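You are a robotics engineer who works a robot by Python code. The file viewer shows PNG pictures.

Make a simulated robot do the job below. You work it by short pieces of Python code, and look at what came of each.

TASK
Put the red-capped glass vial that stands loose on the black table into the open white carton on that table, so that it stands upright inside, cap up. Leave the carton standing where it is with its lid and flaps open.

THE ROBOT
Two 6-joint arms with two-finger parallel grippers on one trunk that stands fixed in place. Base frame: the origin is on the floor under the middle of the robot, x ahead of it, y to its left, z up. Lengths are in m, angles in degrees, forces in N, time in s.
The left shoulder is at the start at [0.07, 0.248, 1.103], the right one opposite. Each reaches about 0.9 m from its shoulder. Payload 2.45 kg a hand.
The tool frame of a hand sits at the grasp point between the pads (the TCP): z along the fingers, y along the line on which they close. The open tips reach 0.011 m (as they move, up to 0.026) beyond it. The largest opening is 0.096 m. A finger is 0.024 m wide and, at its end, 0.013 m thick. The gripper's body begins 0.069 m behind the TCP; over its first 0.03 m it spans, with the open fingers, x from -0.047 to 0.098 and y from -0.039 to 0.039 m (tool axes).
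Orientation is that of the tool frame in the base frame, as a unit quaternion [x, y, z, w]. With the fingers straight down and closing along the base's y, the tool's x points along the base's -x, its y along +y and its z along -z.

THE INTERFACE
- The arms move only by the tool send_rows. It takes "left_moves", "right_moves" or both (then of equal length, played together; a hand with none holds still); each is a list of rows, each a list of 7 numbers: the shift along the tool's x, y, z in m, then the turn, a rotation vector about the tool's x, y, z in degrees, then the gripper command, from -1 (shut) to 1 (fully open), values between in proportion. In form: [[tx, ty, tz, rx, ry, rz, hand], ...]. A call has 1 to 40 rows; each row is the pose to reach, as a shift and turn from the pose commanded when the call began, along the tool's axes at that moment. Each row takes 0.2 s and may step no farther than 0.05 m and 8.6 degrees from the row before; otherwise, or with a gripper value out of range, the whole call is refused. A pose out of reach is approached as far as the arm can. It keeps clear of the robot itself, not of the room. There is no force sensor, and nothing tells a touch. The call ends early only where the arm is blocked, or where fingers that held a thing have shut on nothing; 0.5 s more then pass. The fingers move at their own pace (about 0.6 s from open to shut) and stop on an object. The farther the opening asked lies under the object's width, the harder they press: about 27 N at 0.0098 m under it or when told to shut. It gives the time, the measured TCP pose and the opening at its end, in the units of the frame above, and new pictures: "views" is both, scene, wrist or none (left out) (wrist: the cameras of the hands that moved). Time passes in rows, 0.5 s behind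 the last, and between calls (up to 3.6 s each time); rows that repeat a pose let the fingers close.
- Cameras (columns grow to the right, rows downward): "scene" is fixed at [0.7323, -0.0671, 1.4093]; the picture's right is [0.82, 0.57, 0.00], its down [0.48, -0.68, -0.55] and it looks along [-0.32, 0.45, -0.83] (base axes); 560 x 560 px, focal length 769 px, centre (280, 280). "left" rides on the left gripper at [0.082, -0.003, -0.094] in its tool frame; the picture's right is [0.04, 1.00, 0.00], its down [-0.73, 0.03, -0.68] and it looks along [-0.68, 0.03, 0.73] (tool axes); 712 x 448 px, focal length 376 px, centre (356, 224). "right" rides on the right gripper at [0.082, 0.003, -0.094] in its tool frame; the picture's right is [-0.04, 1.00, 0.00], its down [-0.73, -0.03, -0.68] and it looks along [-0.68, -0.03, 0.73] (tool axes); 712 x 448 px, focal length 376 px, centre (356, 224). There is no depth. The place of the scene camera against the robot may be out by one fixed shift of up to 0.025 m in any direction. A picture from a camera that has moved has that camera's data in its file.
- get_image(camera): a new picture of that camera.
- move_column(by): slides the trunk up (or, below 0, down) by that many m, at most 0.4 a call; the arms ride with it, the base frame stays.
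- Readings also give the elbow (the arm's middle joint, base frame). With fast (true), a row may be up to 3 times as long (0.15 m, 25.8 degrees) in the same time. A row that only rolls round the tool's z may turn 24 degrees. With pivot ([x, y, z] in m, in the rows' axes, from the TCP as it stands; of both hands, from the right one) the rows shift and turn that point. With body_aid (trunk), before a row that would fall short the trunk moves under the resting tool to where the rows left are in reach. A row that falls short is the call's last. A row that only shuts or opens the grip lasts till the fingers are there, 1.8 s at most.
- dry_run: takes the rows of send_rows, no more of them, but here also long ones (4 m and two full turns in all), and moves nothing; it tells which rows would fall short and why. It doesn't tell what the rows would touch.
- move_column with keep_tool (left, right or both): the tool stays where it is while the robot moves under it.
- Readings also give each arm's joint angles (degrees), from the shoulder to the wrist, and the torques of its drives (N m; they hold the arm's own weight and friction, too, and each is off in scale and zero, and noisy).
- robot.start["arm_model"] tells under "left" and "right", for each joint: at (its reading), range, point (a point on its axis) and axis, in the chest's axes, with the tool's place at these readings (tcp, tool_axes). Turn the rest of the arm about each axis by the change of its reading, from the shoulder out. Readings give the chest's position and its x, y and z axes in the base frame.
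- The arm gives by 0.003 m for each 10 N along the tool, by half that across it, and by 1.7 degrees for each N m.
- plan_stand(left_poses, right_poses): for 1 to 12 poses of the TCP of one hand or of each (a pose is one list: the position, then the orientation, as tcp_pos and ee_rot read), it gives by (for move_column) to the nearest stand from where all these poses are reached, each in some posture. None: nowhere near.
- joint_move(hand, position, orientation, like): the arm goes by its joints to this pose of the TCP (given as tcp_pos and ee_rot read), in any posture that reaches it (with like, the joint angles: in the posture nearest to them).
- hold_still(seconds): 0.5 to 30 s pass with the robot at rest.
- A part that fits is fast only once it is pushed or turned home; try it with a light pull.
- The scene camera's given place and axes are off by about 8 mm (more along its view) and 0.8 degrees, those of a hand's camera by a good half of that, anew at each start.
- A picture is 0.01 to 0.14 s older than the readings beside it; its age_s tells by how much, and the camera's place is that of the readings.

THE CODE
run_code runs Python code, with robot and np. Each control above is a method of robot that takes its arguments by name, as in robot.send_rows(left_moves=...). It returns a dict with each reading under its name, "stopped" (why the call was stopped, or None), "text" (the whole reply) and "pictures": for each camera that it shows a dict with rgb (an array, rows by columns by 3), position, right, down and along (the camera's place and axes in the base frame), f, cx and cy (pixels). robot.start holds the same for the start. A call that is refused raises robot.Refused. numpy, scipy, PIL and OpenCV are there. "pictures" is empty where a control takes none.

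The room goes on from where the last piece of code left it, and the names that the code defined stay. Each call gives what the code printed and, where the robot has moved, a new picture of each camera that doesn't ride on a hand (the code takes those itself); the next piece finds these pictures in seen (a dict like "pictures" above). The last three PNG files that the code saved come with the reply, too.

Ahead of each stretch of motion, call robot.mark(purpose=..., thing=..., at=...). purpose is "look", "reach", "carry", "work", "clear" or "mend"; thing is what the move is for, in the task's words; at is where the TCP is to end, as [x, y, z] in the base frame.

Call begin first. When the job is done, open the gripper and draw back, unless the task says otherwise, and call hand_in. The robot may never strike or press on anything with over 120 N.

Request:
begin()

```text
The code runs in /workdir/runs/start0.
time: 0.0
left_tcp_pos: [0.3874, 0.5456, 0.7806]
left_ee_rot: [0.0, 1.0, -0.002, -0.001]
left_width: 0.0962
left_joint angles: [155.3, 84.3, 0.0, 110.2, -93.9, -64.9, 22.4]
left_joint torques: [7.87, -14.0, -0.38, -0.55, -0.05, -0.05, 0.16]
left_elbow: [0.1134, 0.6229, 1.125]
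right_tcp_pos: [0.5637, -0.2471, 0.7413]
right_ee_rot: [0.0, 1.0, -0.001, 0.0]
right_width: 0.0958
right_joint angles: [114.7, 0.1, 0.0, 94.7, 0.0, -19.9, -0.1]
right_joint torques: [25.88, 0.06, -0.45, -0.37, -0.35, 0.25, 0.17]
right_elbow: [0.423, -0.2488, 1.2301]
trunk travel left (down, up): [-0.587, 0.253]
chest position: [0.0037, 0.0018, 1.1018]
chest axes: [[1.0, 0.0, -0.0034], [0.0, 1.0, -0.0017], [0.0034, 0.0017, 1.0]]
at 0 s; pictures: scene
```

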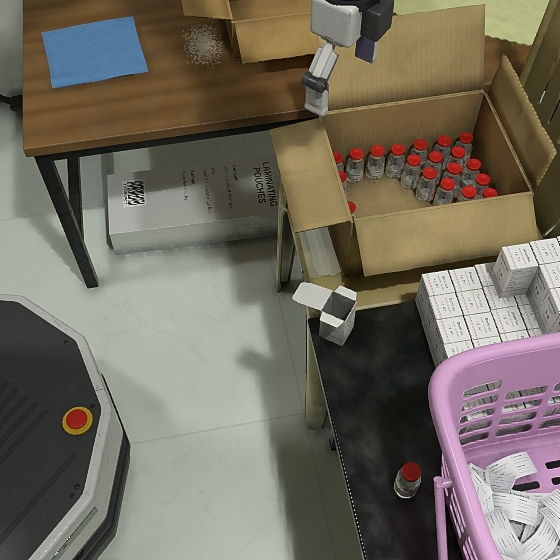

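```python
from PIL import Image
import cv2
print(robot.start.keys())
print(robot.start['arm_model'])
P={}
for c in ['scene','left','right']:
    r=robot.get_image(camera=c)
    p=r['pictures'][c]; P[c]=p
    print(c,{k:v for k,v in p.items() if k!='rgb'})
    im=Image.fromarray(p['rgb'])
    im=im.resize((im.width*2,im.height*2),Image.LANCZOS); im.save(c+'.png')
print(r['text'])
```

```text
dict_keys(['stopped', 'text', 'time', 'left_tcp_pos', 'left_ee_rot', 'left_width', 'left_joint angles', 'left_joint torques', 'left_elbow', 'right_tcp_pos', 'right_ee_rot', 'right_width', 'right_joint angles', 'right_joint torques', 'right_elbow', 'trunk travel left (down, up)', 'chest position', 'chest axes', 'pictures', 'arm_model'])
{'left': {'at': [155.28, 84.32, 0.0, 110.22, -93.9, -64.86, 22.36], 'range': [[-66.0, 170.0], [-23.0, 147.0], [0.0, 0.0], [2.0, 144.0], [-164.0, 164.0], [-115.0, 115.0], [-172.0, 172.0]], 'point': [[0.0662, 0.174, 0.0008], [0.0662, 0.2464, 0.0009], [0.0709, 0.3585, 0.0112], [0.1099, 0.6203, 0.0225], [0.2044, 0.615, -0.0212], [0.3821, 0.5424, -0.1103], [0.3824, 0.5425, -0.1653]], 'axis': [[0.0, -1.0, -0.0017], [-0.9098, -0.0007, 0.415], [0.0, 0.0, 0.0], [-0.413, 0.1006, -0.9052], [-0.8395, 0.3433, 0.4212], [-0.3803, -0.9248, -0.0043], [-0.0054, -0.0025, 1.0]], 'slides': [False, False, False, False, False, False, False], 'tcp': [0.3832, 0.5429, -0.3169], 'tool_axes': [[-1.0, -0.0001, -0.0054], [-0.0001, 1.0, 0.0025], [0.0054, 0.0025, -1.0]]}, 'right': {'at': [114.73, 0.1, 0.0, 94.69, 0.0, -19.9, -0.08], 'range': [[-66.0, 170.0], [-23.0, 147.0], [0.0, 0.0], [2.0, 144.0], [-164.0, 164.0], [-115.0, 115.0], [-172.0, 172.0]], 'point': [[0.0662, -0.1778, 0.0002], [0.0663, -0.2501, 0.0001], [0.1685, -0.2504, 0.0476], [0.4201, -0.251, 0.1303], [0.4836, -0.2509,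 0.0476], [0.5568, -0.2505, -0.151], [0.5571, -0.2504, -0.206]], 'axis': [[0.0, -1.0, -0.0017], [0.4214, 0.0015, -0.9069], [0.0, 0.0, 0.0], [0.0016, 1.0, 0.0024], [0.3458, 0.0017, -0.9383], [-0.0015, -1.0, -0.0024], [0.0057, 0.0024, -1.0]], 'slides': [False, False, False, False, False, False, False], 'tcp': [0.558, -0.25, -0.3576], 'tool_axes': [[-1.0, 0.0001, -0.0057], [0.0, 1.0, 0.0024], [0.0057, 0.0024, -1.0]]}}
scene {'position': array([ 0.7323, -0.0671,  1.4093]), 'right': array([0.8209, 0.571 , 0.    ]), 'down': array([ 0.4761, -0.6844, -0.5522]), 'along': array([-0.3153,  0.4533, -0.8337]), 'f': 769.3, 'cx': 280.0, 'cy': 280.0, 'age_s': 0.09}
left {'position': array([0.3067, 0.5439, 0.8737]), 'right': array([-4.030e-02,  9.992e-01, -8.000e-04]), 'down': array([0.7339, 0.0301, 0.6785]), 'along': array([ 0.678 ,  0.0268, -0.7345]), 'f': 375.7, 'cx': 356.0, 'cy': 224.0, 'age_s': 0.081}
right {'position': array([ 0.4808, -0.2424,  0.8364]), 'right': array([ 0.0399,  0.9992, -0.0016]), 'down': array([ 0.7344, -0.0283,  0.6781]), 'along': array([ 0.6775, -0.0283, -0.735 ]), 'f': 375.7, 'cx': 356.0, 'cy': 224.0, 'age_s': 0.097}
taken
at 0 s; pictures: scene.png, left.png, right.png
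```

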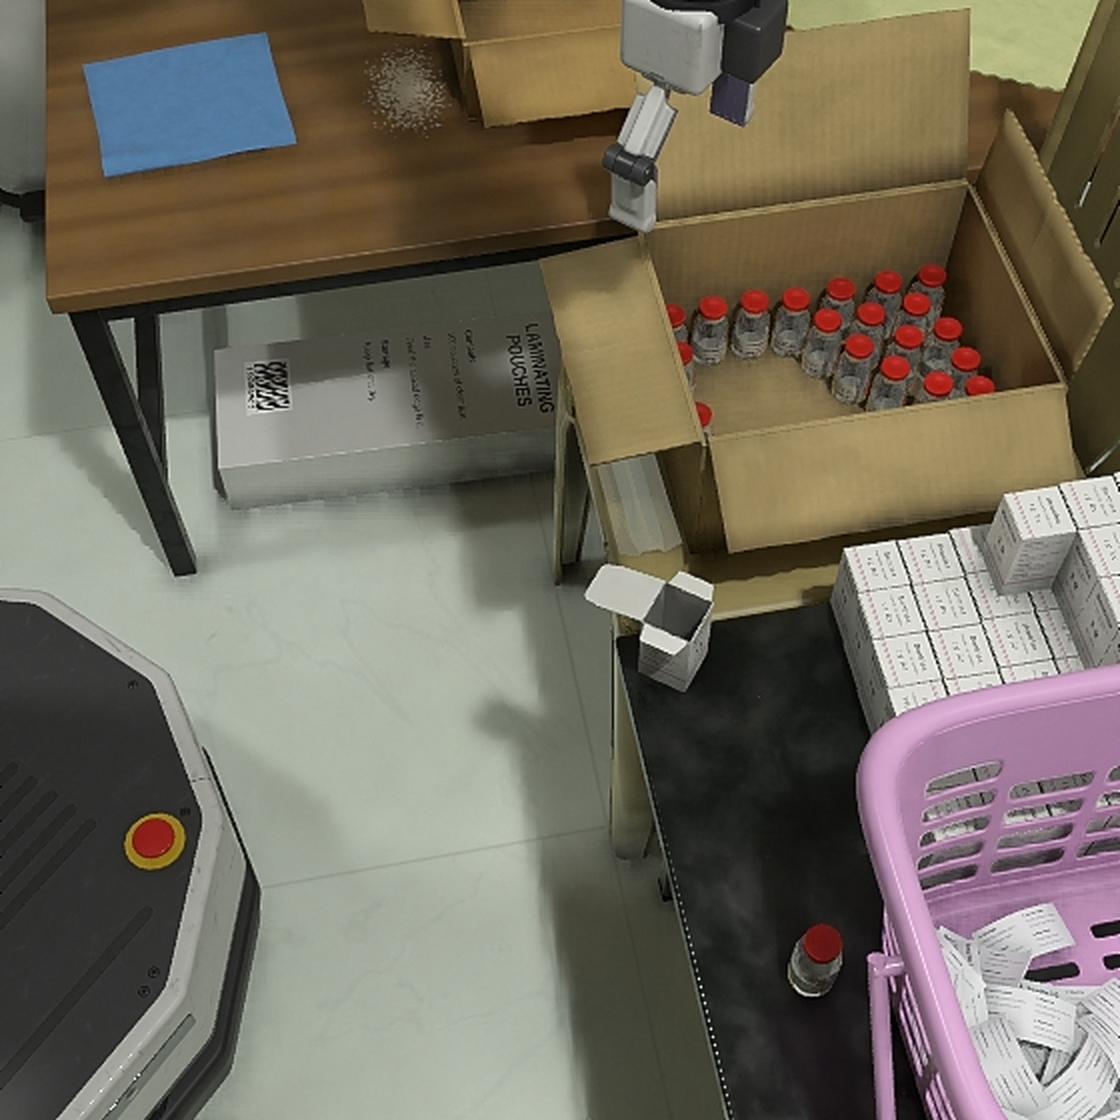

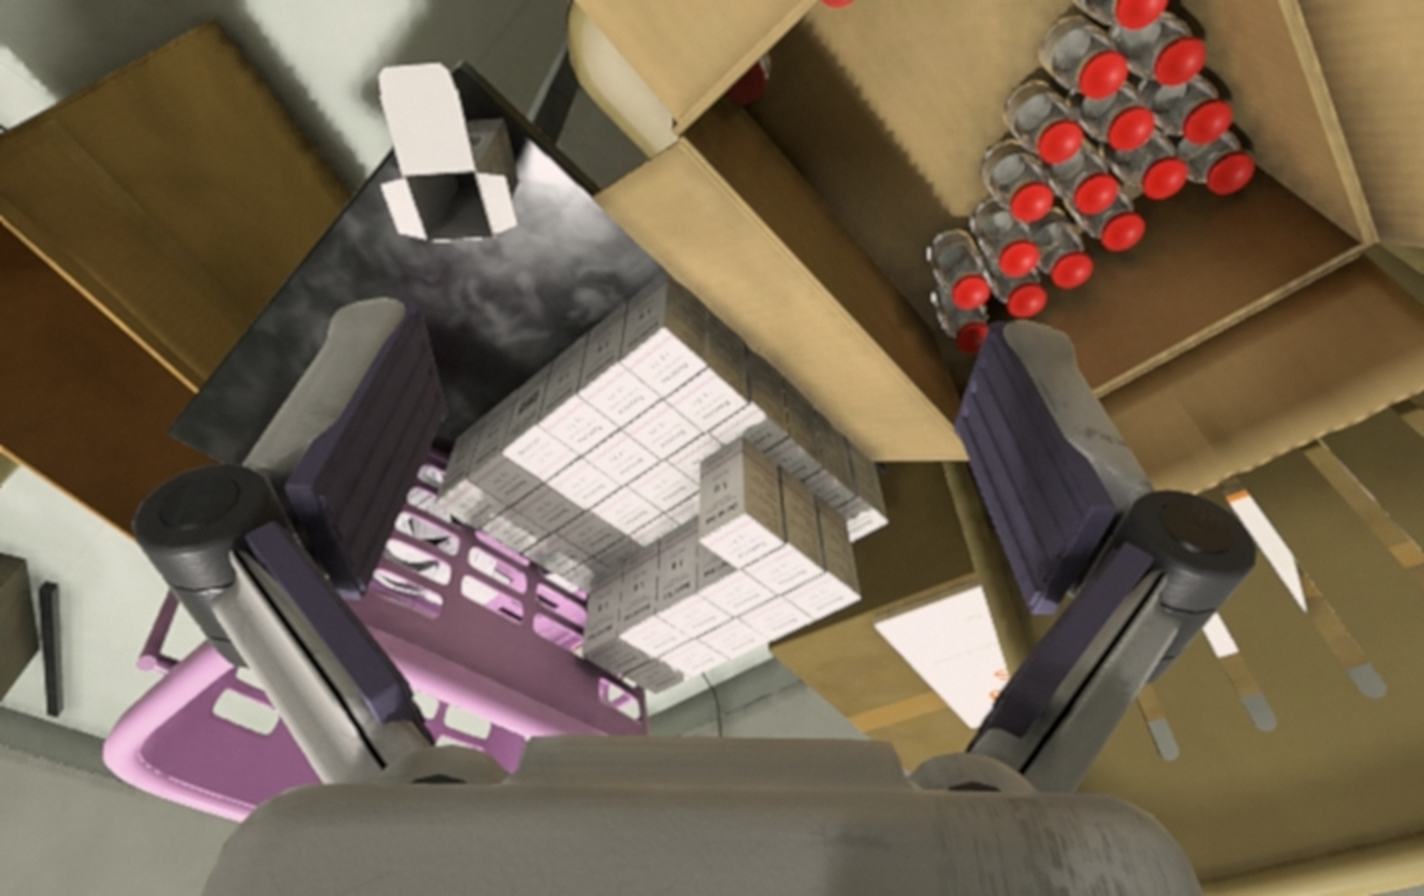

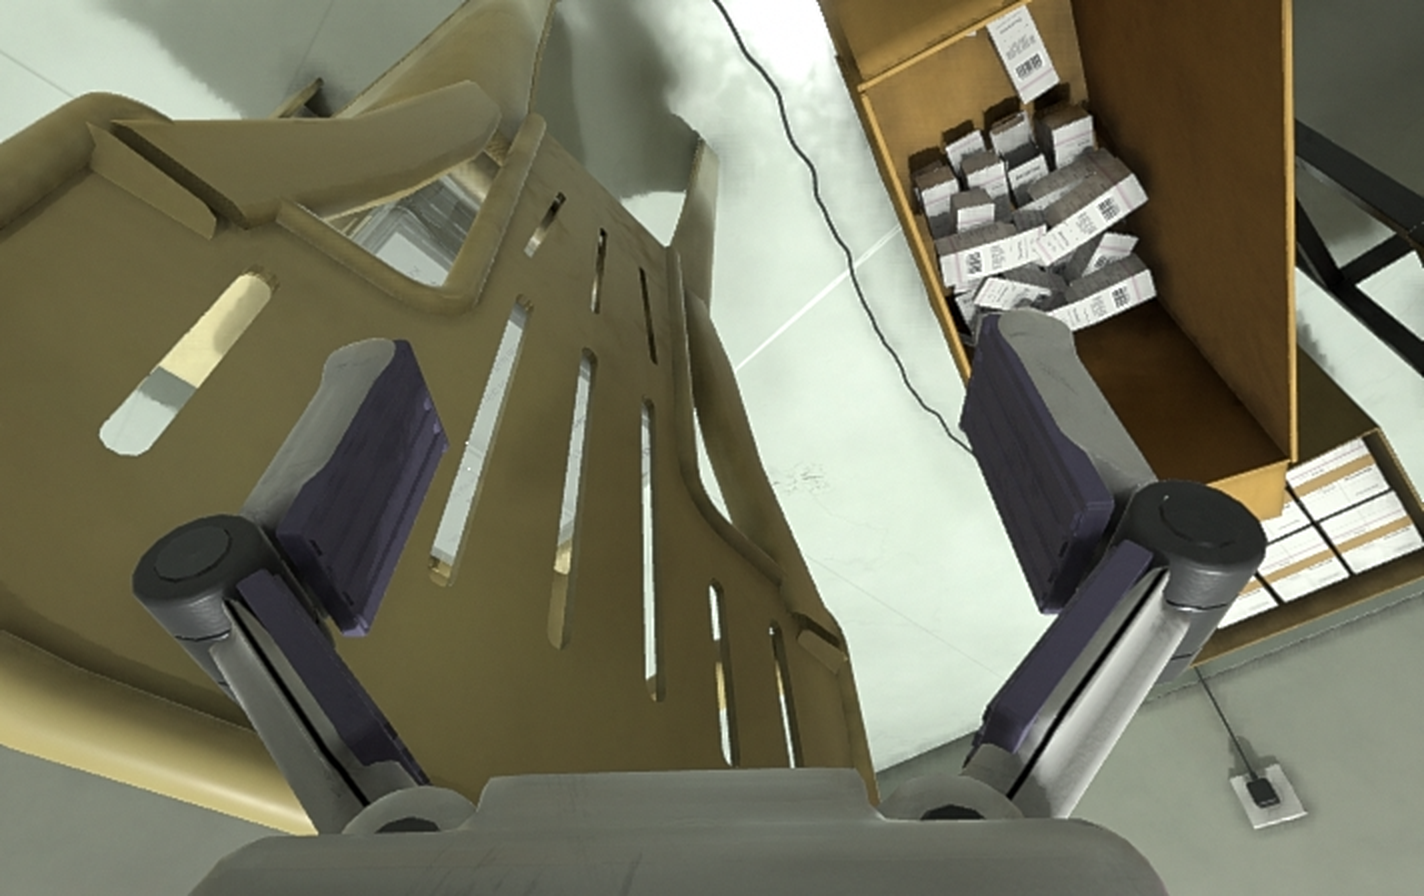

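```python
from PIL import ImageDraw
from scipy.spatial.transform import Rotation as R
def crop(p,x0,y0,x1,y1,s,name,grid=10,pts=None,gamma=1.0):
    a=p['rgb']
    if gamma!=1.0: a=(255*(a/255.)**gamma).astype(np.uint8)
    im=Image.fromarray(a).crop((x0,y0,x1,y1)).resize(((x1-x0)*s,(y1-y0)*s),Image.BICUBIC)
    d=ImageDraw.Draw(im)
    for x in range((x0//grid+1)*grid,x1,grid):
        d.line([((x-x0)*s,0),((x-x0)*s,8)],fill=(255,255,0)); d.text(((x-x0)*s+2,8),str(x),fill=(255,255,0))
    for y in range((y0//grid+1)*grid,y1,grid):
        d.line([(0,(y-y0)*s),(8,(y-y0)*s)],fill=(255,255,0)); d.text((10,(y-y0)*s-4),str(y),fill=(255,255,0))
    if pts is not None:
        for (u,v) in pts:
            X,Y=(u-x0)*s,(v-y0)*s
            d.ellipse([X-2,Y-2,X+2,Y+2],outline=(0,255,0))
    im.save(name)
def ray(p,u,v):
    d=p['along']+p['right']*(u-p['cx'])/p['f']+p['down']*(v-p['cy'])/p['f']
    return np.array(p['position']),d/np.linalg.norm(d)
def atz(p,u,v,z):
    o,d=ray(p,u,v); return o+d*(z-o[2])/d[2]
def proj(p,X):
    q=np.array(X)-p['position']; w=q@p['along']
    return np.stack([p['cx']+p['f']*(q@p['right'])/w,p['cy']+p['f']*(q@p['down'])/w],-1)
def tri(obs):
    A=np.zeros((3,3));b=np.zeros(3)
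    for p,u,v in obs:
        o,d=ray(p,u,v);M=np.eye(3)-np.outer(d,d);A+=M;b+=M@o
    X=np.linalg.solve(A,b)
    return X,[np.round(proj(p,X)-(u,v),1) for p,u,v in obs]
crop(P['scene'],280,270,380,360,10,'a.png')
crop(P['left'],175,20,285,135,9,'b.png')
crop(P['scene'],370,440,460,520,10,'c.png')
```

```text
at 0 s; pictures: a.png, b.png, c.png
```

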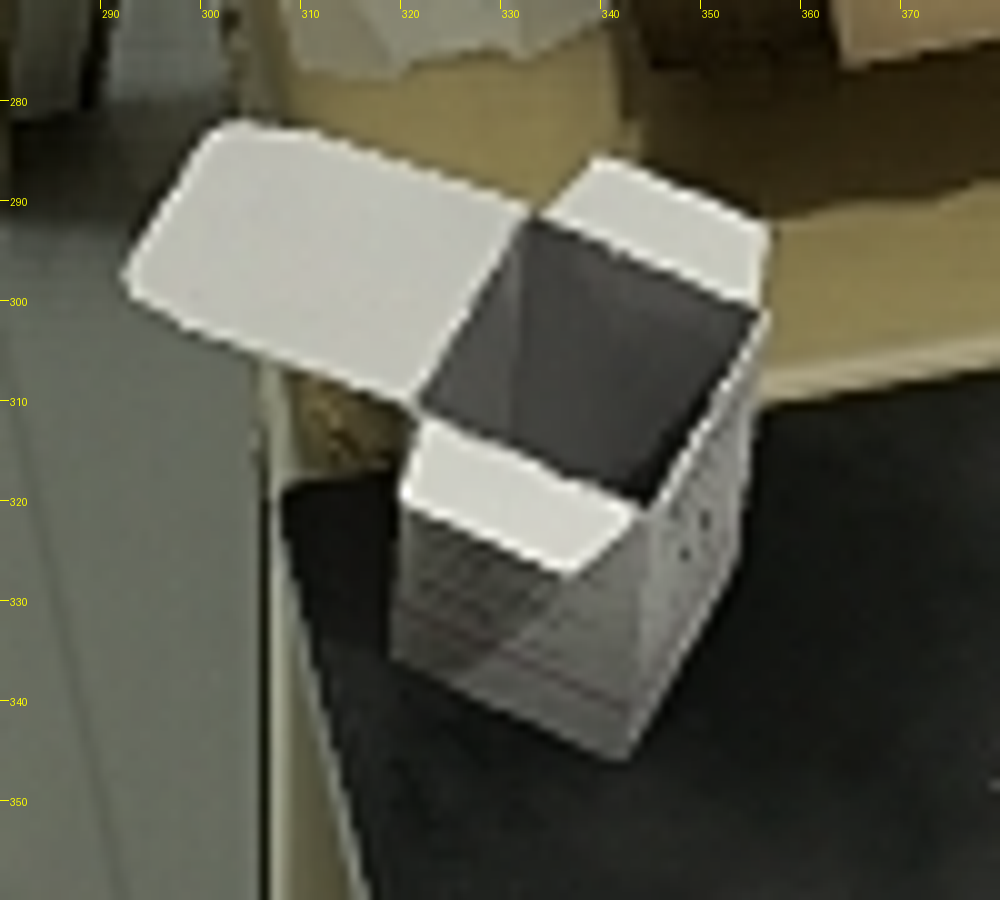

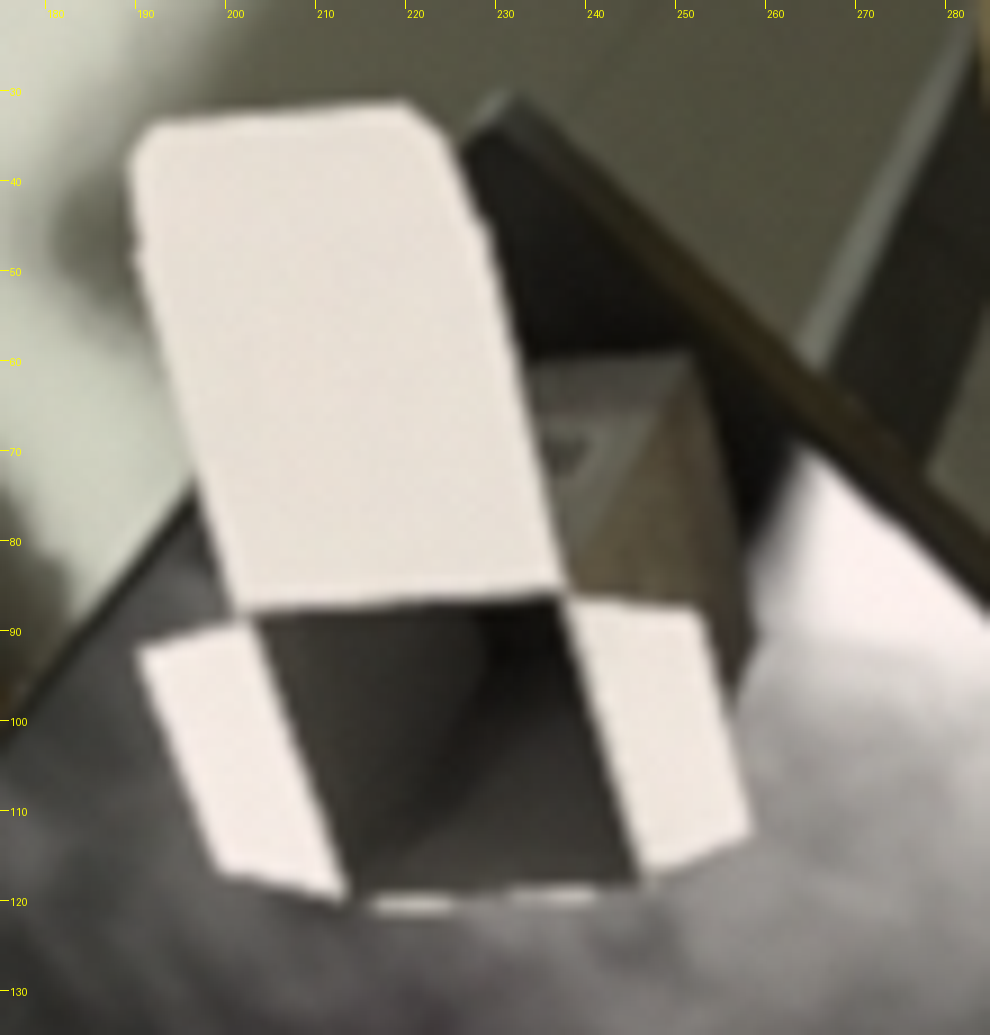

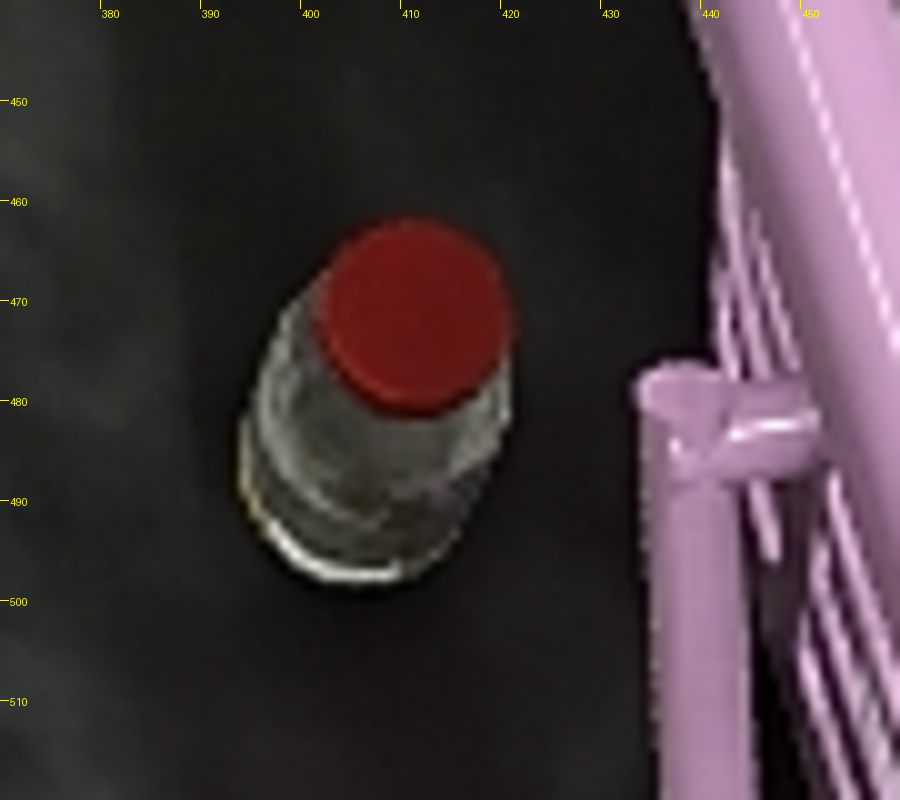

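```python
S,L=P['scene'],P['left']
pairs={'A':((333.3,291.2),(237.7,86)),'B':((321.5,310.5),(202,88.3)),'C':((344.5,321),(213.5,120.5)),'D':((356.3,301.3),(246.5,118.3)),
'flapA':((339.5,285.3),(252.7,87.6)),'flapD':((357,293),(258.7,112.5)),'flapB':((319.8,319.8),(190,92.2)),'flapC':((337,327.5),(199.3,116.7)),
'lidA':((303,281.8),(220,31.2)),'lidB':((292.2,297.7),(192,33.7)),'tablecorner':((308,319),(231.5,30.5)),
'stack':((422,274),(332,163.5))}
X={}
for k,(a,b) in pairs.items():
    X[k],e=tri([(S,*a),(L,*b)]); print(k,X[k].round(4),e)
for a,b in ['AB','BC','CD','DA']: print(a,b,np.linalg.norm(X[a]-X[b]))
for z in [0.42,0.44,0.45,0.46,0.48]:
    print(z,atz(S,342.3,346,z).round(4),atz(S,319,335.7,z).round(4),atz(L,251.7,59,z).round(4),'vial base',atz(S,405.5,487,z).round(4),'cap',atz(S,411.5,471,z+0.055).round(4))
print(proj(S,robot.start['left_tcp_pos']), proj(S,np.array(robot.start['left_tcp_pos'])+[0,-0.054,-0.011]))
crop(S,280,0,420,140,7,'a.png')
```

```text
A [0.4627 0.4395 0.5197] [array([-3.8,  0.6]), array([4.1, 4.6])]
B [0.4662 0.4046 0.5197] [array([-3.8,  0.4]), array([4.1, 4.5])]
C [0.5003 0.4083 0.519 ] [array([-4. ,  0.7]), array([4. , 4.2])]
D [0.4968 0.443  0.5193] [array([-4.4,  0.9]), array([4.3, 4.6])]
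flapA [0.4642 0.4533 0.5183] [array([-3.8,  0.6]), array([3.9, 4.5])]
flapD [0.4904 0.4558 0.518 ] [array([-4.2,  0.9]), array([4.1, 4.5])]
flapB [0.4716 0.3916 0.5183] [array([-4.1,  0.4]), array([4.5, 4.7])]
flapC [0.4971 0.3945 0.5184] [array([-4.1,  0.6]), array([4.2, 4.3])]
lidA [0.4168 0.4313 0.5145] [array([-4.6,  0.2]), array([5.3, 6.6])]
lidB [0.4194 0.4039 0.5115] [array([-3.4,  0.1]), array([4.1, 4.8])]
tablecorner [0.4354 0.4208 0.4453] [array([-4. ,  0.2]), array([4. , 5.1])]
stack [0.5489 0.5313 0.5194] [array([-4.8,  2.1]), array([4.4, 4.6])]
A B 0.035074209837869116
B C 0.03432909325031562
C D 0.03489222784239862
D A 0.034354040402440285
0.42 [0.4988 0.4279 0.42  ] [0.4614 0.4229 0.42  ] [0.4679 0.4279 0.42  ] vial base [0.6786 0.2978 0.42  ] cap [0.6777 0.2996 0.475 ]
0.44 [0.5035 0.4179 0.44  ] [0.4669 0.4129 0.44  ] [0.4608 0.4331 0.44  ] vial base [0.6797 0.2904 0.44  ] cap [0.6788 0.2917 0.495 ]
0.45 [0.5059 0.4129 0.45  ] [0.4696 0.408  0.45  ] [0.4573 0.4356 0.45  ] vial base [0.6803 0.2867 0.45  ] cap [0.6794 0.2878 0.505 ]
0.46 [0.5082 0.4079 0.46  ] [0.4724 0.403  0.46  ] [0.4537 0.4382 0.46  ] vial base [0.6808 0.283  0.46  ] cap [0.68   0.2839 0.515 ]
0.48 [0.5129 0.3979 0.48  ] [0.4779 0.3931 0.48  ] [0.4466 0.4433 0.48  ] vial base [0.6819 0.2757 0.48  ] cap [0.6812 0.276  0.535 ]
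[336.36775275  80.31438455] [310.83760075 113.87507388]
at 0 s; pictures: a.png
```

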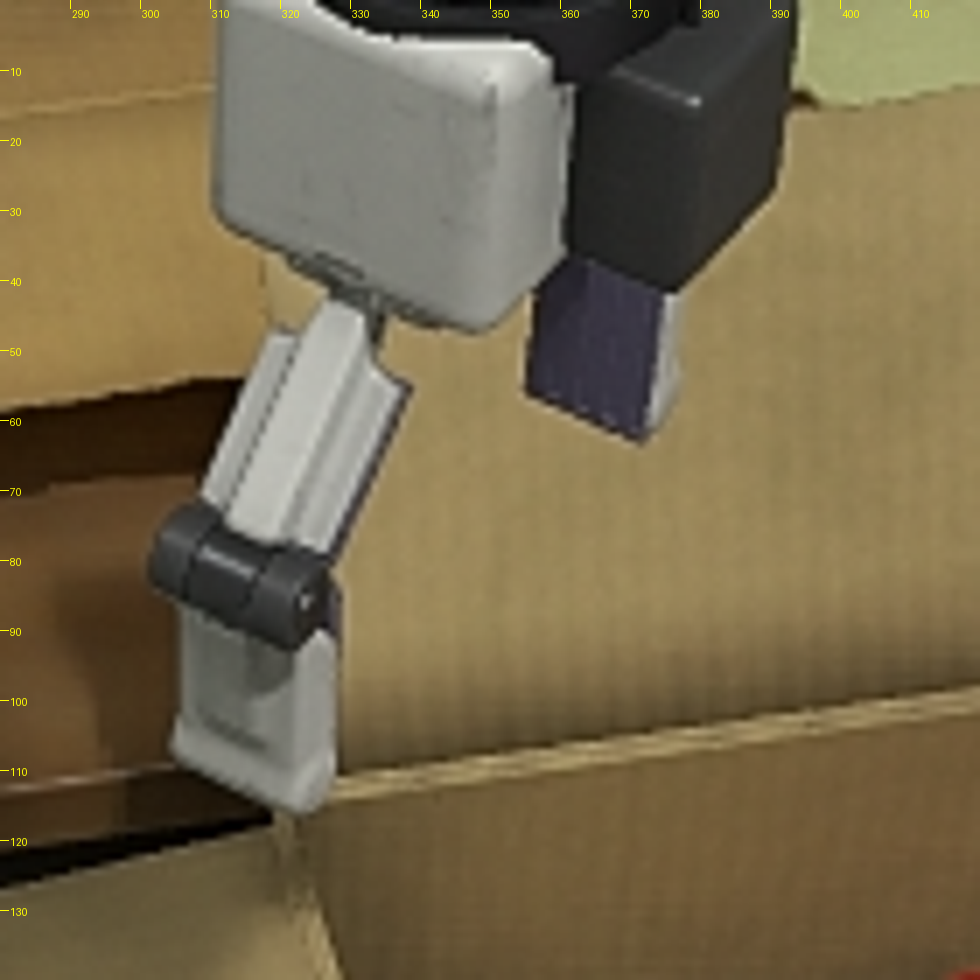

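```python
crop(S,380,310,560,560,5,'a.png',grid=20)
crop(L,30,200,340,430,4,'b.png',grid=20)
for uv in [(308,319),(363,559),(415,302)]: print(atz(S,uv[0]-5,uv[1],0.445))
print('pivot',tri([(S,438-6,479),(L,75,331)]))
for z in [0.6,0.65,0.7]:
    print(z,[atz(S,u-5,v,z).round(3) for u,v in [(429,392),(440,445),(451,480),(478,559)]])
```

```text
[0.43393095 0.42045334 0.445     ]
[0.67690002 0.17816567 0.445     ]
[0.54731016 0.53477706 0.445     ]
pivot (array([0.70667067, 0.23707962, 0.63989171]), [array([-2.9,  0.8]), array([2.3, 1.6])])
0.6 [array([0.651, 0.341, 0.6  ]), array([0.692, 0.291, 0.6  ]), array([0.72 , 0.263, 0.6  ]), array([0.782, 0.206, 0.6  ])]
0.65 [array([0.656, 0.315, 0.65 ]), array([0.694, 0.269, 0.65 ]), array([0.721, 0.243, 0.65 ]), array([0.779, 0.189, 0.65 ])]
0.7 [array([0.661, 0.29 , 0.7  ]), array([0.697, 0.247, 0.7  ]), array([0.722, 0.222, 0.7  ]), array([0.776, 0.172, 0.7  ])]
at 0 s; pictures: a.png, b.png
```

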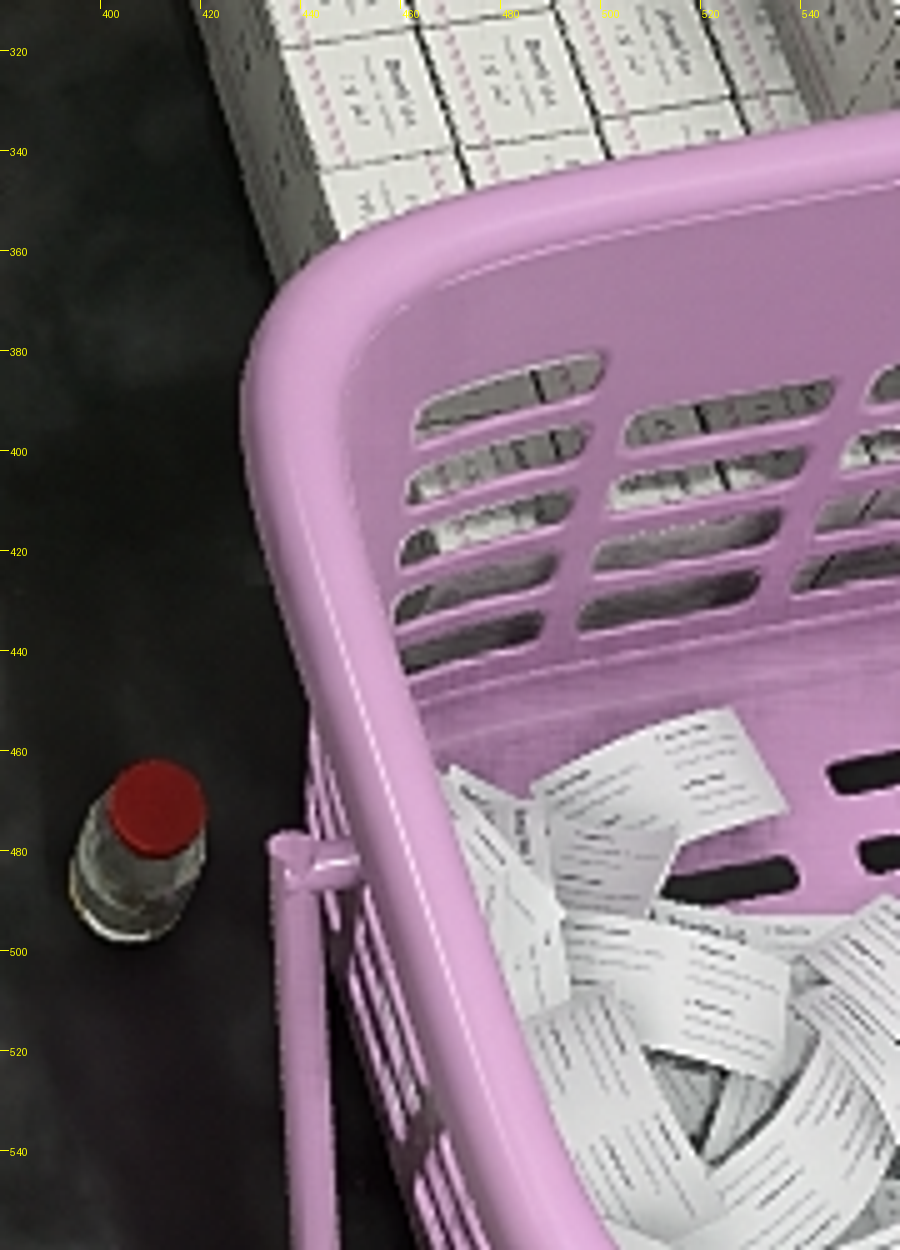

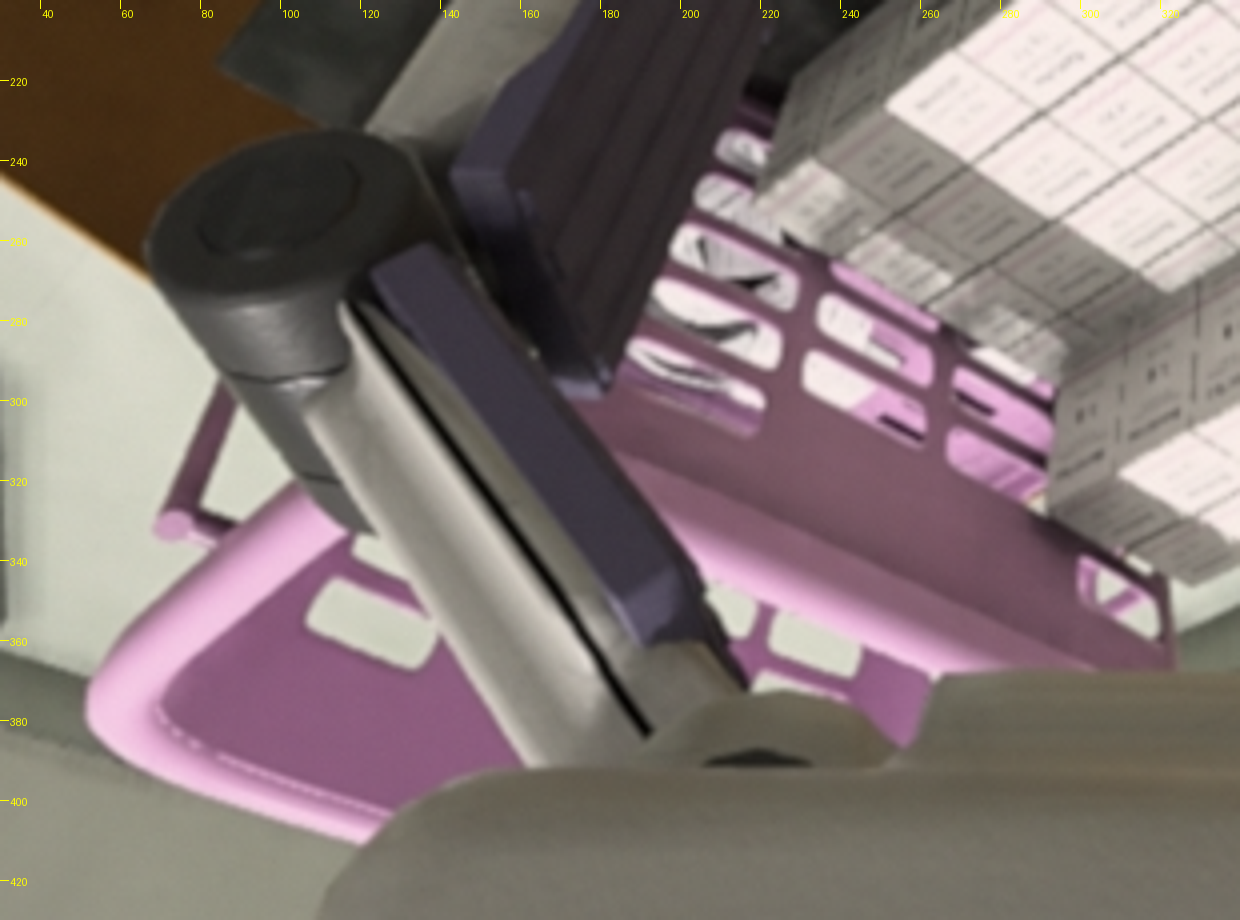

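```python
from scipy.spatial.transform import Slerp
from scipy.interpolate import CubicSpline
R0=R.from_quat([0,1,0,0])
def ori(head,tilt): return R.from_euler('z',head,degrees=True)*R.from_euler('y',-tilt,degrees=True)*R0
last=robot.start
def pose(r=None):
    r=r or last
    return np.array(r['left_tcp_pos']),R.from_quat(r['left_ee_rot'])
def rows_from(p0,r0,ps,rs,gs):
    return [[*map(float,r0.inv().apply(p-p0)),*map(float,(r0.inv()*r).as_rotvec(degrees=True)),float(g)] for p,r,g in zip(ps,rs,gs)]
def gcmd(w): return w/0.096*2-1
RG=ori(45,36)
print(RG.as_matrix().round(3))
p0,r0=pose()
W1=np.array([0.455,0.365,0.62]);W2=np.array([0.60,0.215,0.555]);G=np.array([0.67,0.283,0.525]);C1=np.array([0.477,0.42,0.61]);C2=np.array([0.477,0.42,0.545])
print(robot.plan_stand(left_poses=[[*p,*RG.as_quat()] for p in [W1,W2,G,C1,C2]])['text'])
ps=[W1,W2,G,G+[-0.04,-0.04,0.03],C1,C2]
print(robot.dry_run(left_moves=rows_from(p0,r0,ps,[RG]*6,[0]*6))['text'])
```

```text
[[-0.572 -0.707  0.416]
 [-0.572  0.707  0.416]
 [-0.588  0.    -0.809]]
by: -0.2
left hand would fall short: row 1, 2, 3, 4, 5, 6 (row 1: joint 4, 6 at its end (1 is at the shoulder); short by 0.065 m and 15.0 degrees; another posture of the arm reaches the last pose; with body_aid the robot looks for a place from which the rows are in reach)
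at 0 s; pictures: scene
```

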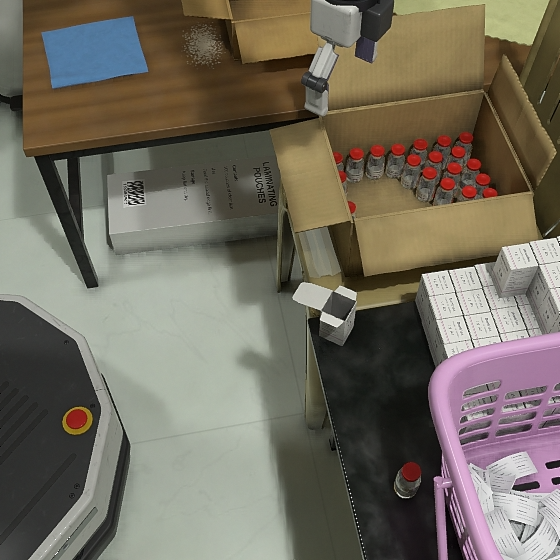

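```python
from scipy.optimize import least_squares
AM=robot.start['arm_model']
CH=np.array(robot.start['chest position']);CA=np.array(robot.start['chest axes']).T
def fk(q,dz=0,side='left',full=False):
    m=AM[side];Rr=np.eye(3);t=np.zeros(3);pts=[]
    for i in range(7):
        pt=np.array(m['point'][i]);pts.append(Rr@pt+t)
        if i==2: continue
        Ri=R.from_rotvec(np.array(m['axis'][i])*np.radians(q[i]-m['at'][i])).as_matrix()
        t=t+Rr@(pt-Ri@pt);Rr=Rr@Ri
    p=CA@(Rr@np.array(m['tcp'])+t)+CH+[0,0,dz]
    Ro=R.from_matrix(CA@Rr@np.array(m['tool_axes']).T)
    if full: return p,Ro,[CA@x+CH+[0,0,dz] for x in pts]
    return p,Ro
idx=[0,1,3,4,5,6]
def ik(p,r,q0,dz=0,side='left'):
    rg=np.array(AM[side]['range'])[idx]
    def f(x):
        q=np.zeros(7);q[idx]=x;a,b=fk(q,dz,side)
        return np.r_[(a-p)*1000,(b*r.inv()).as_rotvec()*300]
    s=least_squares(f,np.clip(np.array(q0)[idx],rg[:,0]+.1,rg[:,1]-.1),bounds=(rg[:,0],rg[:,1]),max_nfev=60)
    q=np.zeros(7);q[idx]=s.x;return q,np.linalg.norm(s.fun)
q0=np.array(robot.start['left_joint angles'])
for dz in [0,-0.1,-0.2]:
    print('dz',dz)
    q=q0.copy();pa=p0.copy()
    sl=Slerp([0,1],R.concatenate([r0,RG]))
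    for s in np.linspace(0,1,9):
        q,e=ik(pa+(W1-pa)*s,sl(s),q,dz);print(round(s,2),q.round(0),round(e,1),fk(q,dz,full=True)[2][3].round(2))
    for nm,p in zip(['W1','W2','G','C1','C2'],[W1,W2,G,C1,C2]):
        for seed in [[60,0,0,60,-90,-40,0],[60,0,0,60,90,40,0]]:
            qq,e=ik(p,RG,seed,dz);print(nm,qq.round(0),round(e,1),fk(qq,dz,full=True)[2][3].round(2))
```

```text
dz 0
0.0 [152.  81.   0. 109. -91. -61.  22.] 0.0 [0.12 0.62 1.14]
0.12 [142.  73.   0. 113. -97. -47.  39.] 0.0 [0.16 0.61 1.17]
0.25 [ 133.   64.    0.  117. -110.  -35.   63.] 0.0 [0.21 0.59 1.19]
0.38 [ 124.   54.    0.  119. -132.  -30.   98.] 0.0 [0.27 0.55 1.2 ]
0.5 [ 116.   44.    0.  120. -152.  -33.  132.] 0.0 [0.33 0.51 1.19]
0.62 [ 109.   34.    0.  120. -162.  -39.  156.] 0.0 [0.37 0.46 1.17]
0.75 [ 104.   25.    0.  119. -163.  -44.  172.] 5.2 [0.41 0.41 1.15]
0.88 [ 101.   17.    0.  114. -151.  -41.  172.] 43.6 [0.43 0.36 1.14]
1.0 [  96.    5.    0.  104. -132.  -38.  172.] 66.0 [0.45 0.28 1.11]
W1 [  96.    5.    0.  104. -132.  -38.  172.] 66.0 [0.45 0.28 1.11]
W1 [ 93.   6.   0. 113.  28.  53.  15.] 0.0 [0.44 0.29 1.09]
W2 [  82.  -14.    0.   71. -105.  -33.  160.] 0.0 [0.43 0.16 1.02]
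W2 [ 82. -14.   0.  71.  75.  33. -20.] 0.0 [0.43 0.16 1.02]
G [ 72.  -5.   0.  45. -87. -28. 129.] 0.0 [0.42 0.22 0.95]
G [ 72.  -5.   0.  45.  93.  28. -51.] 0.0 [0.42 0.22 0.95]
C1 [  95.   15.    0.  101. -143.  -39.  172.] 47.4 [0.43 0.34 1.1 ]
C1 [ 92.  16.   0. 106.  23.  49.   8.] 0.0 [0.43 0.35 1.09]
C2 [82. 13.  0. 95. 23. 46. 11.] 0.0 [0.43 0.33 1.02]
C2 [82. 13.  0. 95. 23. 46. 11.] 0.0 [0.43 0.33 1.02]
dz -0.1
0.0 [170.  82.   0. 110. -86. -80.  21.] 15.3 [0.11 0.62 1.05]
0.12 [170.  86.   0. 116. -94. -77.  33.] 9.6 [0.11 0.62 1.02]
0.25 [ 169.   90.    0.  122. -104.  -77.   45.] 0.5 [0.1  0.62 1.  ]
0.38 [ 170.   98.    0.  127. -115.  -80.   54.] 11.2 [0.09 0.62 0.95]
0.5 [ 170.  107.    0.  131. -127.  -85.   60.] 24.1 [0.08 0.61 0.89]
0.62 [ 170.  120.    0.  133. -141.  -91.   62.] 36.1 [0.07 0.57 0.81]
0.75 [ 170.  136.    0.  134. -158.  -96.   58.] 44.8 [0.05 0.51 0.73]
0.88 [ 170.  142.    0.  134. -164.  -95.   58.] 56.1 [0.05 0.48 0.71]
1.0 [ 170.  143.    0.  132. -164.  -93.   62.] 83.6 [0.05 0.47 0.7 ]
W1 [ 114.   13.    0.  122. -141.  -42.  172.] 50.6 [0.42 0.33 1.12]
W1 [109.   8.   0. 126.  30.  52.  11.] 0.0 [0.43 0.3  1.09]
W2 [  98.  -17.    0.   88. -106.  -30.  165.] 0.0 [0.43 0.14 1.02]
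W2 [ 98. -17.   0.  88.  74.  30. -15.] 0.0 [0.43 0.14 1.02]
G [ 90.  -6.   0.  69. -97. -27. 143.] 0.0 [0.44 0.21 0.97]
G [ 90.  -6.   0.  69.  83.  27. -37.] 0.0 [0.44 0.21 0.97]
C1 [ 111.   23.    0.  119. -150.  -46.  172.] 20.8 [0.4  0.39 1.1 ]
C1 [109.  20.   0. 120.  27.  50.  -0.] 0.0 [0.41 0.38 1.09]
C2 [ 101.   18.    0.  108. -146.  -41.  172.] 40.7 [0.43 0.36 1.04]
C2 [ 98.  17.   0. 111.  24.  49.   6.] 0.0 [0.43 0.36 1.02]
dz -0.2
0.0 [170.  65.   0. 105. -67. -77.  14.] 34.4 [0.13 0.59 1.06]
0.12 [170.  66.   0. 113. -74. -72.  28.] 30.0 [0.13 0.59 1.05]
0.25 [170.  68.   0. 120. -83. -68.  44.] 20.4 [0.13 0.6  1.04]
0.38 [170.  71.   0. 127. -94. -66.  59.] 5.6 [0.12 0.6  1.02]
0.5 [ 162.   63.    0.  132. -104.  -57.   77.] 0.0 [0.15 0.58 1.05]
0.62 [ 151.   50.    0.  135. -117.  -47.  104.] 0.0 [0.21 0.54 1.1 ]
0.75 [ 142.   37.    0.  137. -132.  -44.  134.] 0.0 [0.28 0.47 1.12]
0.88 [ 133.   23.    0.  137. -141.  -45.  160.] 0.0 [0.34 0.4  1.12]
1.0 [ 129.   14.    0.  134. -140.  -44.  172.] 19.6 [0.37 0.34 1.11]
W1 [ 129.   14.    0.  134. -140.  -44.  172.] 19.6 [0.37 0.34 1.11]
W1 [127.  10.   0. 136.  36.  47.   1.] 0.0 [0.39 0.31 1.1 ]
W2 [114. -20.   0.  99. -99. -25. 160.] 0.0 [0.41 0.12 1.02]
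W2 [114. -20.   0.  99.  81.  25. -20.] 0.0 [0.41 0.12 1.02]
G [105.  -7.   0.  83. -94. -26. 141.] 0.0 [0.44 0.21 0.97]
G [105.  -7.   0.  83.  86.  26. -39.] 0.0 [0.44 0.21 0.97]
C1 [ 127.   25.    0.  129. -144.  -48.  165.] 0.0 [0.36 0.41 1.08]
C1 [127.  25.   0. 129.  36.  48. -15.] 0.0 [0.36 0.41 1.08]
C2 [ 116.   23.    0.  123. -150.  -48.  172.] 8.2 [0.39 0.4  1.02]
C2 [115.  22.   0. 124.  29.  49.  -5.] 0.0 [0.4  0.39 1.02]
at 0 s; pictures: none, as the robot has not moved
```

```python
W1=np.array([0.45,0.355,0.61])
q1,e=ik(W1,RG,[93,6,0,113,28,53,15]);print(q1,e)
for s in np.linspace(0,1,11):
    p,r=fk(q0+(q1-q0)*s);print(round(s,1),p.round(3),r.apply([0,0,1]).round(2),(p+r.apply([0.098,0,-0.08])).round(3))
def camtool(p,r):
    pp,rr=pose(r);ri=rr.inv()
    return dict(position=ri.apply(p['position']-pp),right=ri.apply(p['right']),down=ri.apply(p['down']),along=ri.apply(p['along']))
CT=camtool(L,robot.start);print(CT)
def camat(p,r): return dict(position=p+r.apply(CT['position']),right=r.apply(CT['right']),down=r.apply(CT['down']),along=r.apply(CT['along']),f=375.7,cx=356,cy=224)
for w in [W1,(W1+W2)/2,W2]:
    print(w,proj(camat(w,RG),[[0.48,0.424,0.52],[0.48,0.424,0.445],[0.675,0.287,0.507],[0.675,0.287,0.445],[0.675,0.287,0.67]]).round(0).tolist())
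print('big carton corner',tri([(S,352-5,222),(L,340,68)]), 'flap',tri([(S,364-5,276),(L,298,97)]))
print('floor box',tri([(P['right'],648,230),(L,66,265)]))
```

```text
[ 91.23038005   4.15671733   0.         111.98710322  28.7608959
  53.25277279  16.74320206] 1.9056582860357132e-13
0.0 [0.386 0.544 0.783] [ 0.  0. -1.] [0.288 0.544 0.863]
0.1 [0.394 0.511 0.785] [ 0.01 -0.12 -0.99] [0.295 0.517 0.864]
0.2 [0.408 0.477 0.784] [ 0.04 -0.22 -0.98] [0.308 0.484 0.861]
0.3 [0.427 0.446 0.779] [ 0.08 -0.28 -0.96] [0.325 0.447 0.854]
0.4 [0.448 0.419 0.765] [ 0.13 -0.3  -0.95] [0.345 0.41  0.838]
0.5 [0.469 0.397 0.744] [ 0.2  -0.27 -0.94] [0.365 0.375 0.814]
0.6 [0.484 0.382 0.716] [ 0.26 -0.19 -0.95] [0.382 0.343 0.781]
0.7 [0.491 0.371 0.685] [ 0.31 -0.07 -0.95] [0.392 0.315 0.741]
0.8 [0.487 0.365 0.654] [ 0.35  0.08 -0.93] [0.392 0.294 0.697]
0.9 [0.473 0.361 0.628] [ 0.39  0.25 -0.89] [0.382 0.278 0.655]
1.0 [0.45  0.355 0.61 ] [ 0.42  0.42 -0.81] [0.361 0.266 0.617]
{'position': array([ 0.08088603, -0.00207206, -0.09293087]), 'right': array([ 0.04030232,  0.99919537, -0.00311619]), 'down': array([-0.73254142,  0.02738284, -0.68008141]), 'along': array([-0.67946753,  0.02973506,  0.73302946])}
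[0.45  0.355 0.61 ] [[402.0, 85.0], [401.0, -29.0], [35.0, 88.0], [52.0, 5.0], [-19.0, 348.0]]
[0.525  0.285  0.5825] [[591.0, 134.0], [578.0, 14.0], [187.0, 130.0], [197.0, 44.0], [155.0, 404.0]]
[0.6   0.215 0.555] [[790.0, 187.0], [764.0, 60.0], [346.0, 174.0], [349.0, 84.0], [338.0, 463.0]]
big carton corner (array([0.42759062, 0.5354065 , 0.54784554]), [array([-0.6,  0.2]), array([0.7, 0.8])]) flap (array([0.47618311, 0.49270443, 0.50371678]), [array([-1.8,  0.5]), array([1.7, 2. ])])
floor box (array([0.79634973, 0.09797677, 0.49029262]), [array([ -2.6, -16.3]), array([-0.4, 12.6])])
at 0 s; pictures: none, as the robot has not moved
```

```python
W1=np.array([0.46,0.35,0.605])
robot.mark(purpose='reach',thing='red-capped glass vial',at=[0.67,0.283,0.525])
r=robot.joint_move(hand='left',position=W1.tolist(),orientation=RG.as_quat().tolist(),like=[91,4,0,112,29,53,17])
print(r['text']);last=r
V=[]
def snap(name=None):
    g=robot.get_image(camera='left');s=robot.get_image(camera='scene')
    d=dict(L=g['pictures']['left'],S=s['pictures']['scene'],r=last);V.append(d)
    im=Image.fromarray(d['L']['rgb']);im.resize((im.width*2,im.height*2),Image.LANCZOS).save('left.png')
    print(len(V)-1,{k:v for k,v in d['L'].items() if k!='rgb'})
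    return d
V.append(dict(L=L,S=S,r=robot.start))
d=snap()
```

```text
time: 3.5
left_tcp_pos: [0.4597, 0.3501, 0.6051]
left_ee_rot: [-0.366, 0.879, 0.117, 0.283]
left_width: 0.0962
left_joint angles: [91.0, 3.1, 0.0, 110.5, 29.9, 51.9, 16.6]
left_joint torques: [16.65, 0.48, -0.68, 1.03, 0.01, 0.61, 0.17]
left_elbow: [0.4475, 0.2703, 1.0759]
right_tcp_pos: [0.5638, -0.2476, 0.7414]
right_ee_rot: [0.0, 1.0, -0.001, 0.0]
right_width: 0.0958
right_joint angles: [114.9, -0.1, 0.0, 94.9, -0.1, -19.9, 0.1]
right_joint torques: [25.22, 0.28, -0.76, -0.19, -0.31, 0.32, 0.14]
right_elbow: [0.4247, -0.2505, 1.2292]
trunk travel left (down, up): [-0.587, 0.253]
chest position: [0.0039, 0.0003, 1.1018]
chest axes: [[1.0, 0.0, -0.0044], [0.0, 1.0, -0.0001], [0.0044, 0.0001, 1.0]]
1 {'position': array([0.3764, 0.2626, 0.6337]), 'right': array([-0.7312,  0.6818, -0.0239]), 'down': array([0.1187, 0.1616, 0.9797]), 'along': array([ 0.6718,  0.7135, -0.1991]), 'f': 375.7, 'cx': 356.0, 'cy': 224.0, 'age_s': 0.092}
at 3 s; pictures: scene, left.png
```

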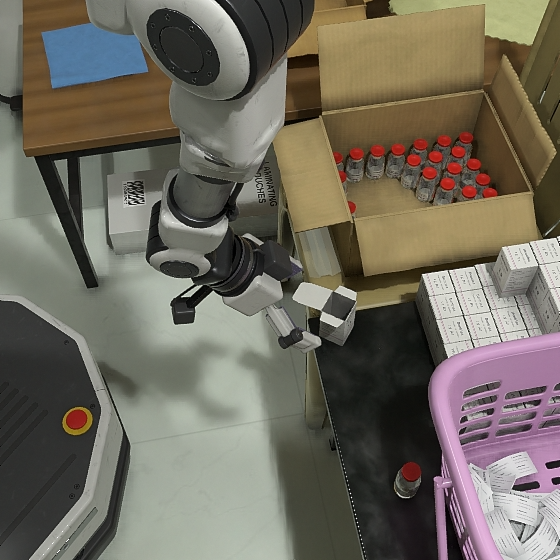

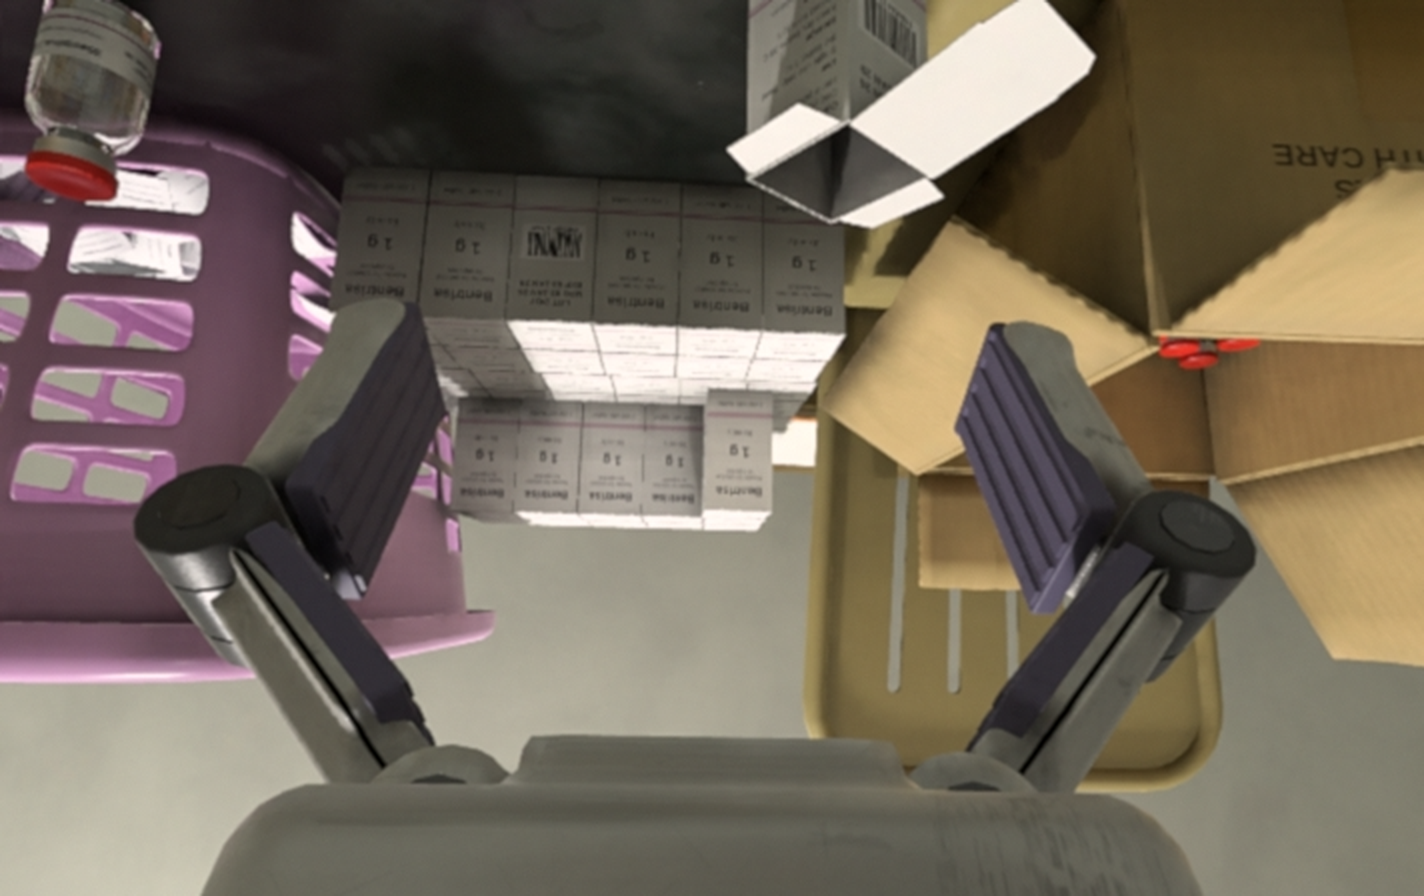

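```python
L1=V[1]['L']
crop(L1,350,0,560,130,6,'a.png')
crop(L1,0,0,110,110,9,'b.png')
crop(V[1]['S'],140,190,370,370,5,'c.png')
print(camtool(L1,last))
print('cap',tri([(S,411.5-5,471),(L1,35.5,90)]))
for z in [0.64,0.66,0.68]:
    print(z,proj(L1,[atz(S,u-5,v,z) for u,v in [(429,392),(440,445),(451,480)]]).round(0).tolist())
```

```text
{'position': array([ 0.081468  , -0.00262215, -0.09364395]), 'right': array([ 3.88386529e-02,  9.99283435e-01, -2.57197851e-04]), 'down': array([-0.73225202,  0.02825553, -0.68045937]), 'along': array([-0.67993581,  0.02661797,  0.73281449])}
cap (array([0.6745763 , 0.28150481, 0.50857315]), [array([-0.7,  0.9]), array([2.4, 1.6])])
0.64 [[84.0, 304.0], [-28.0, 302.0], [-95.0, 300.0]]
0.66 [[57.0, 340.0], [-59.0, 338.0], [-127.0, 337.0]]
0.68 [[27.0, 378.0], [-92.0, 378.0], [-162.0, 377.0]]
at 3 s; pictures: a.png, b.png, c.png
```

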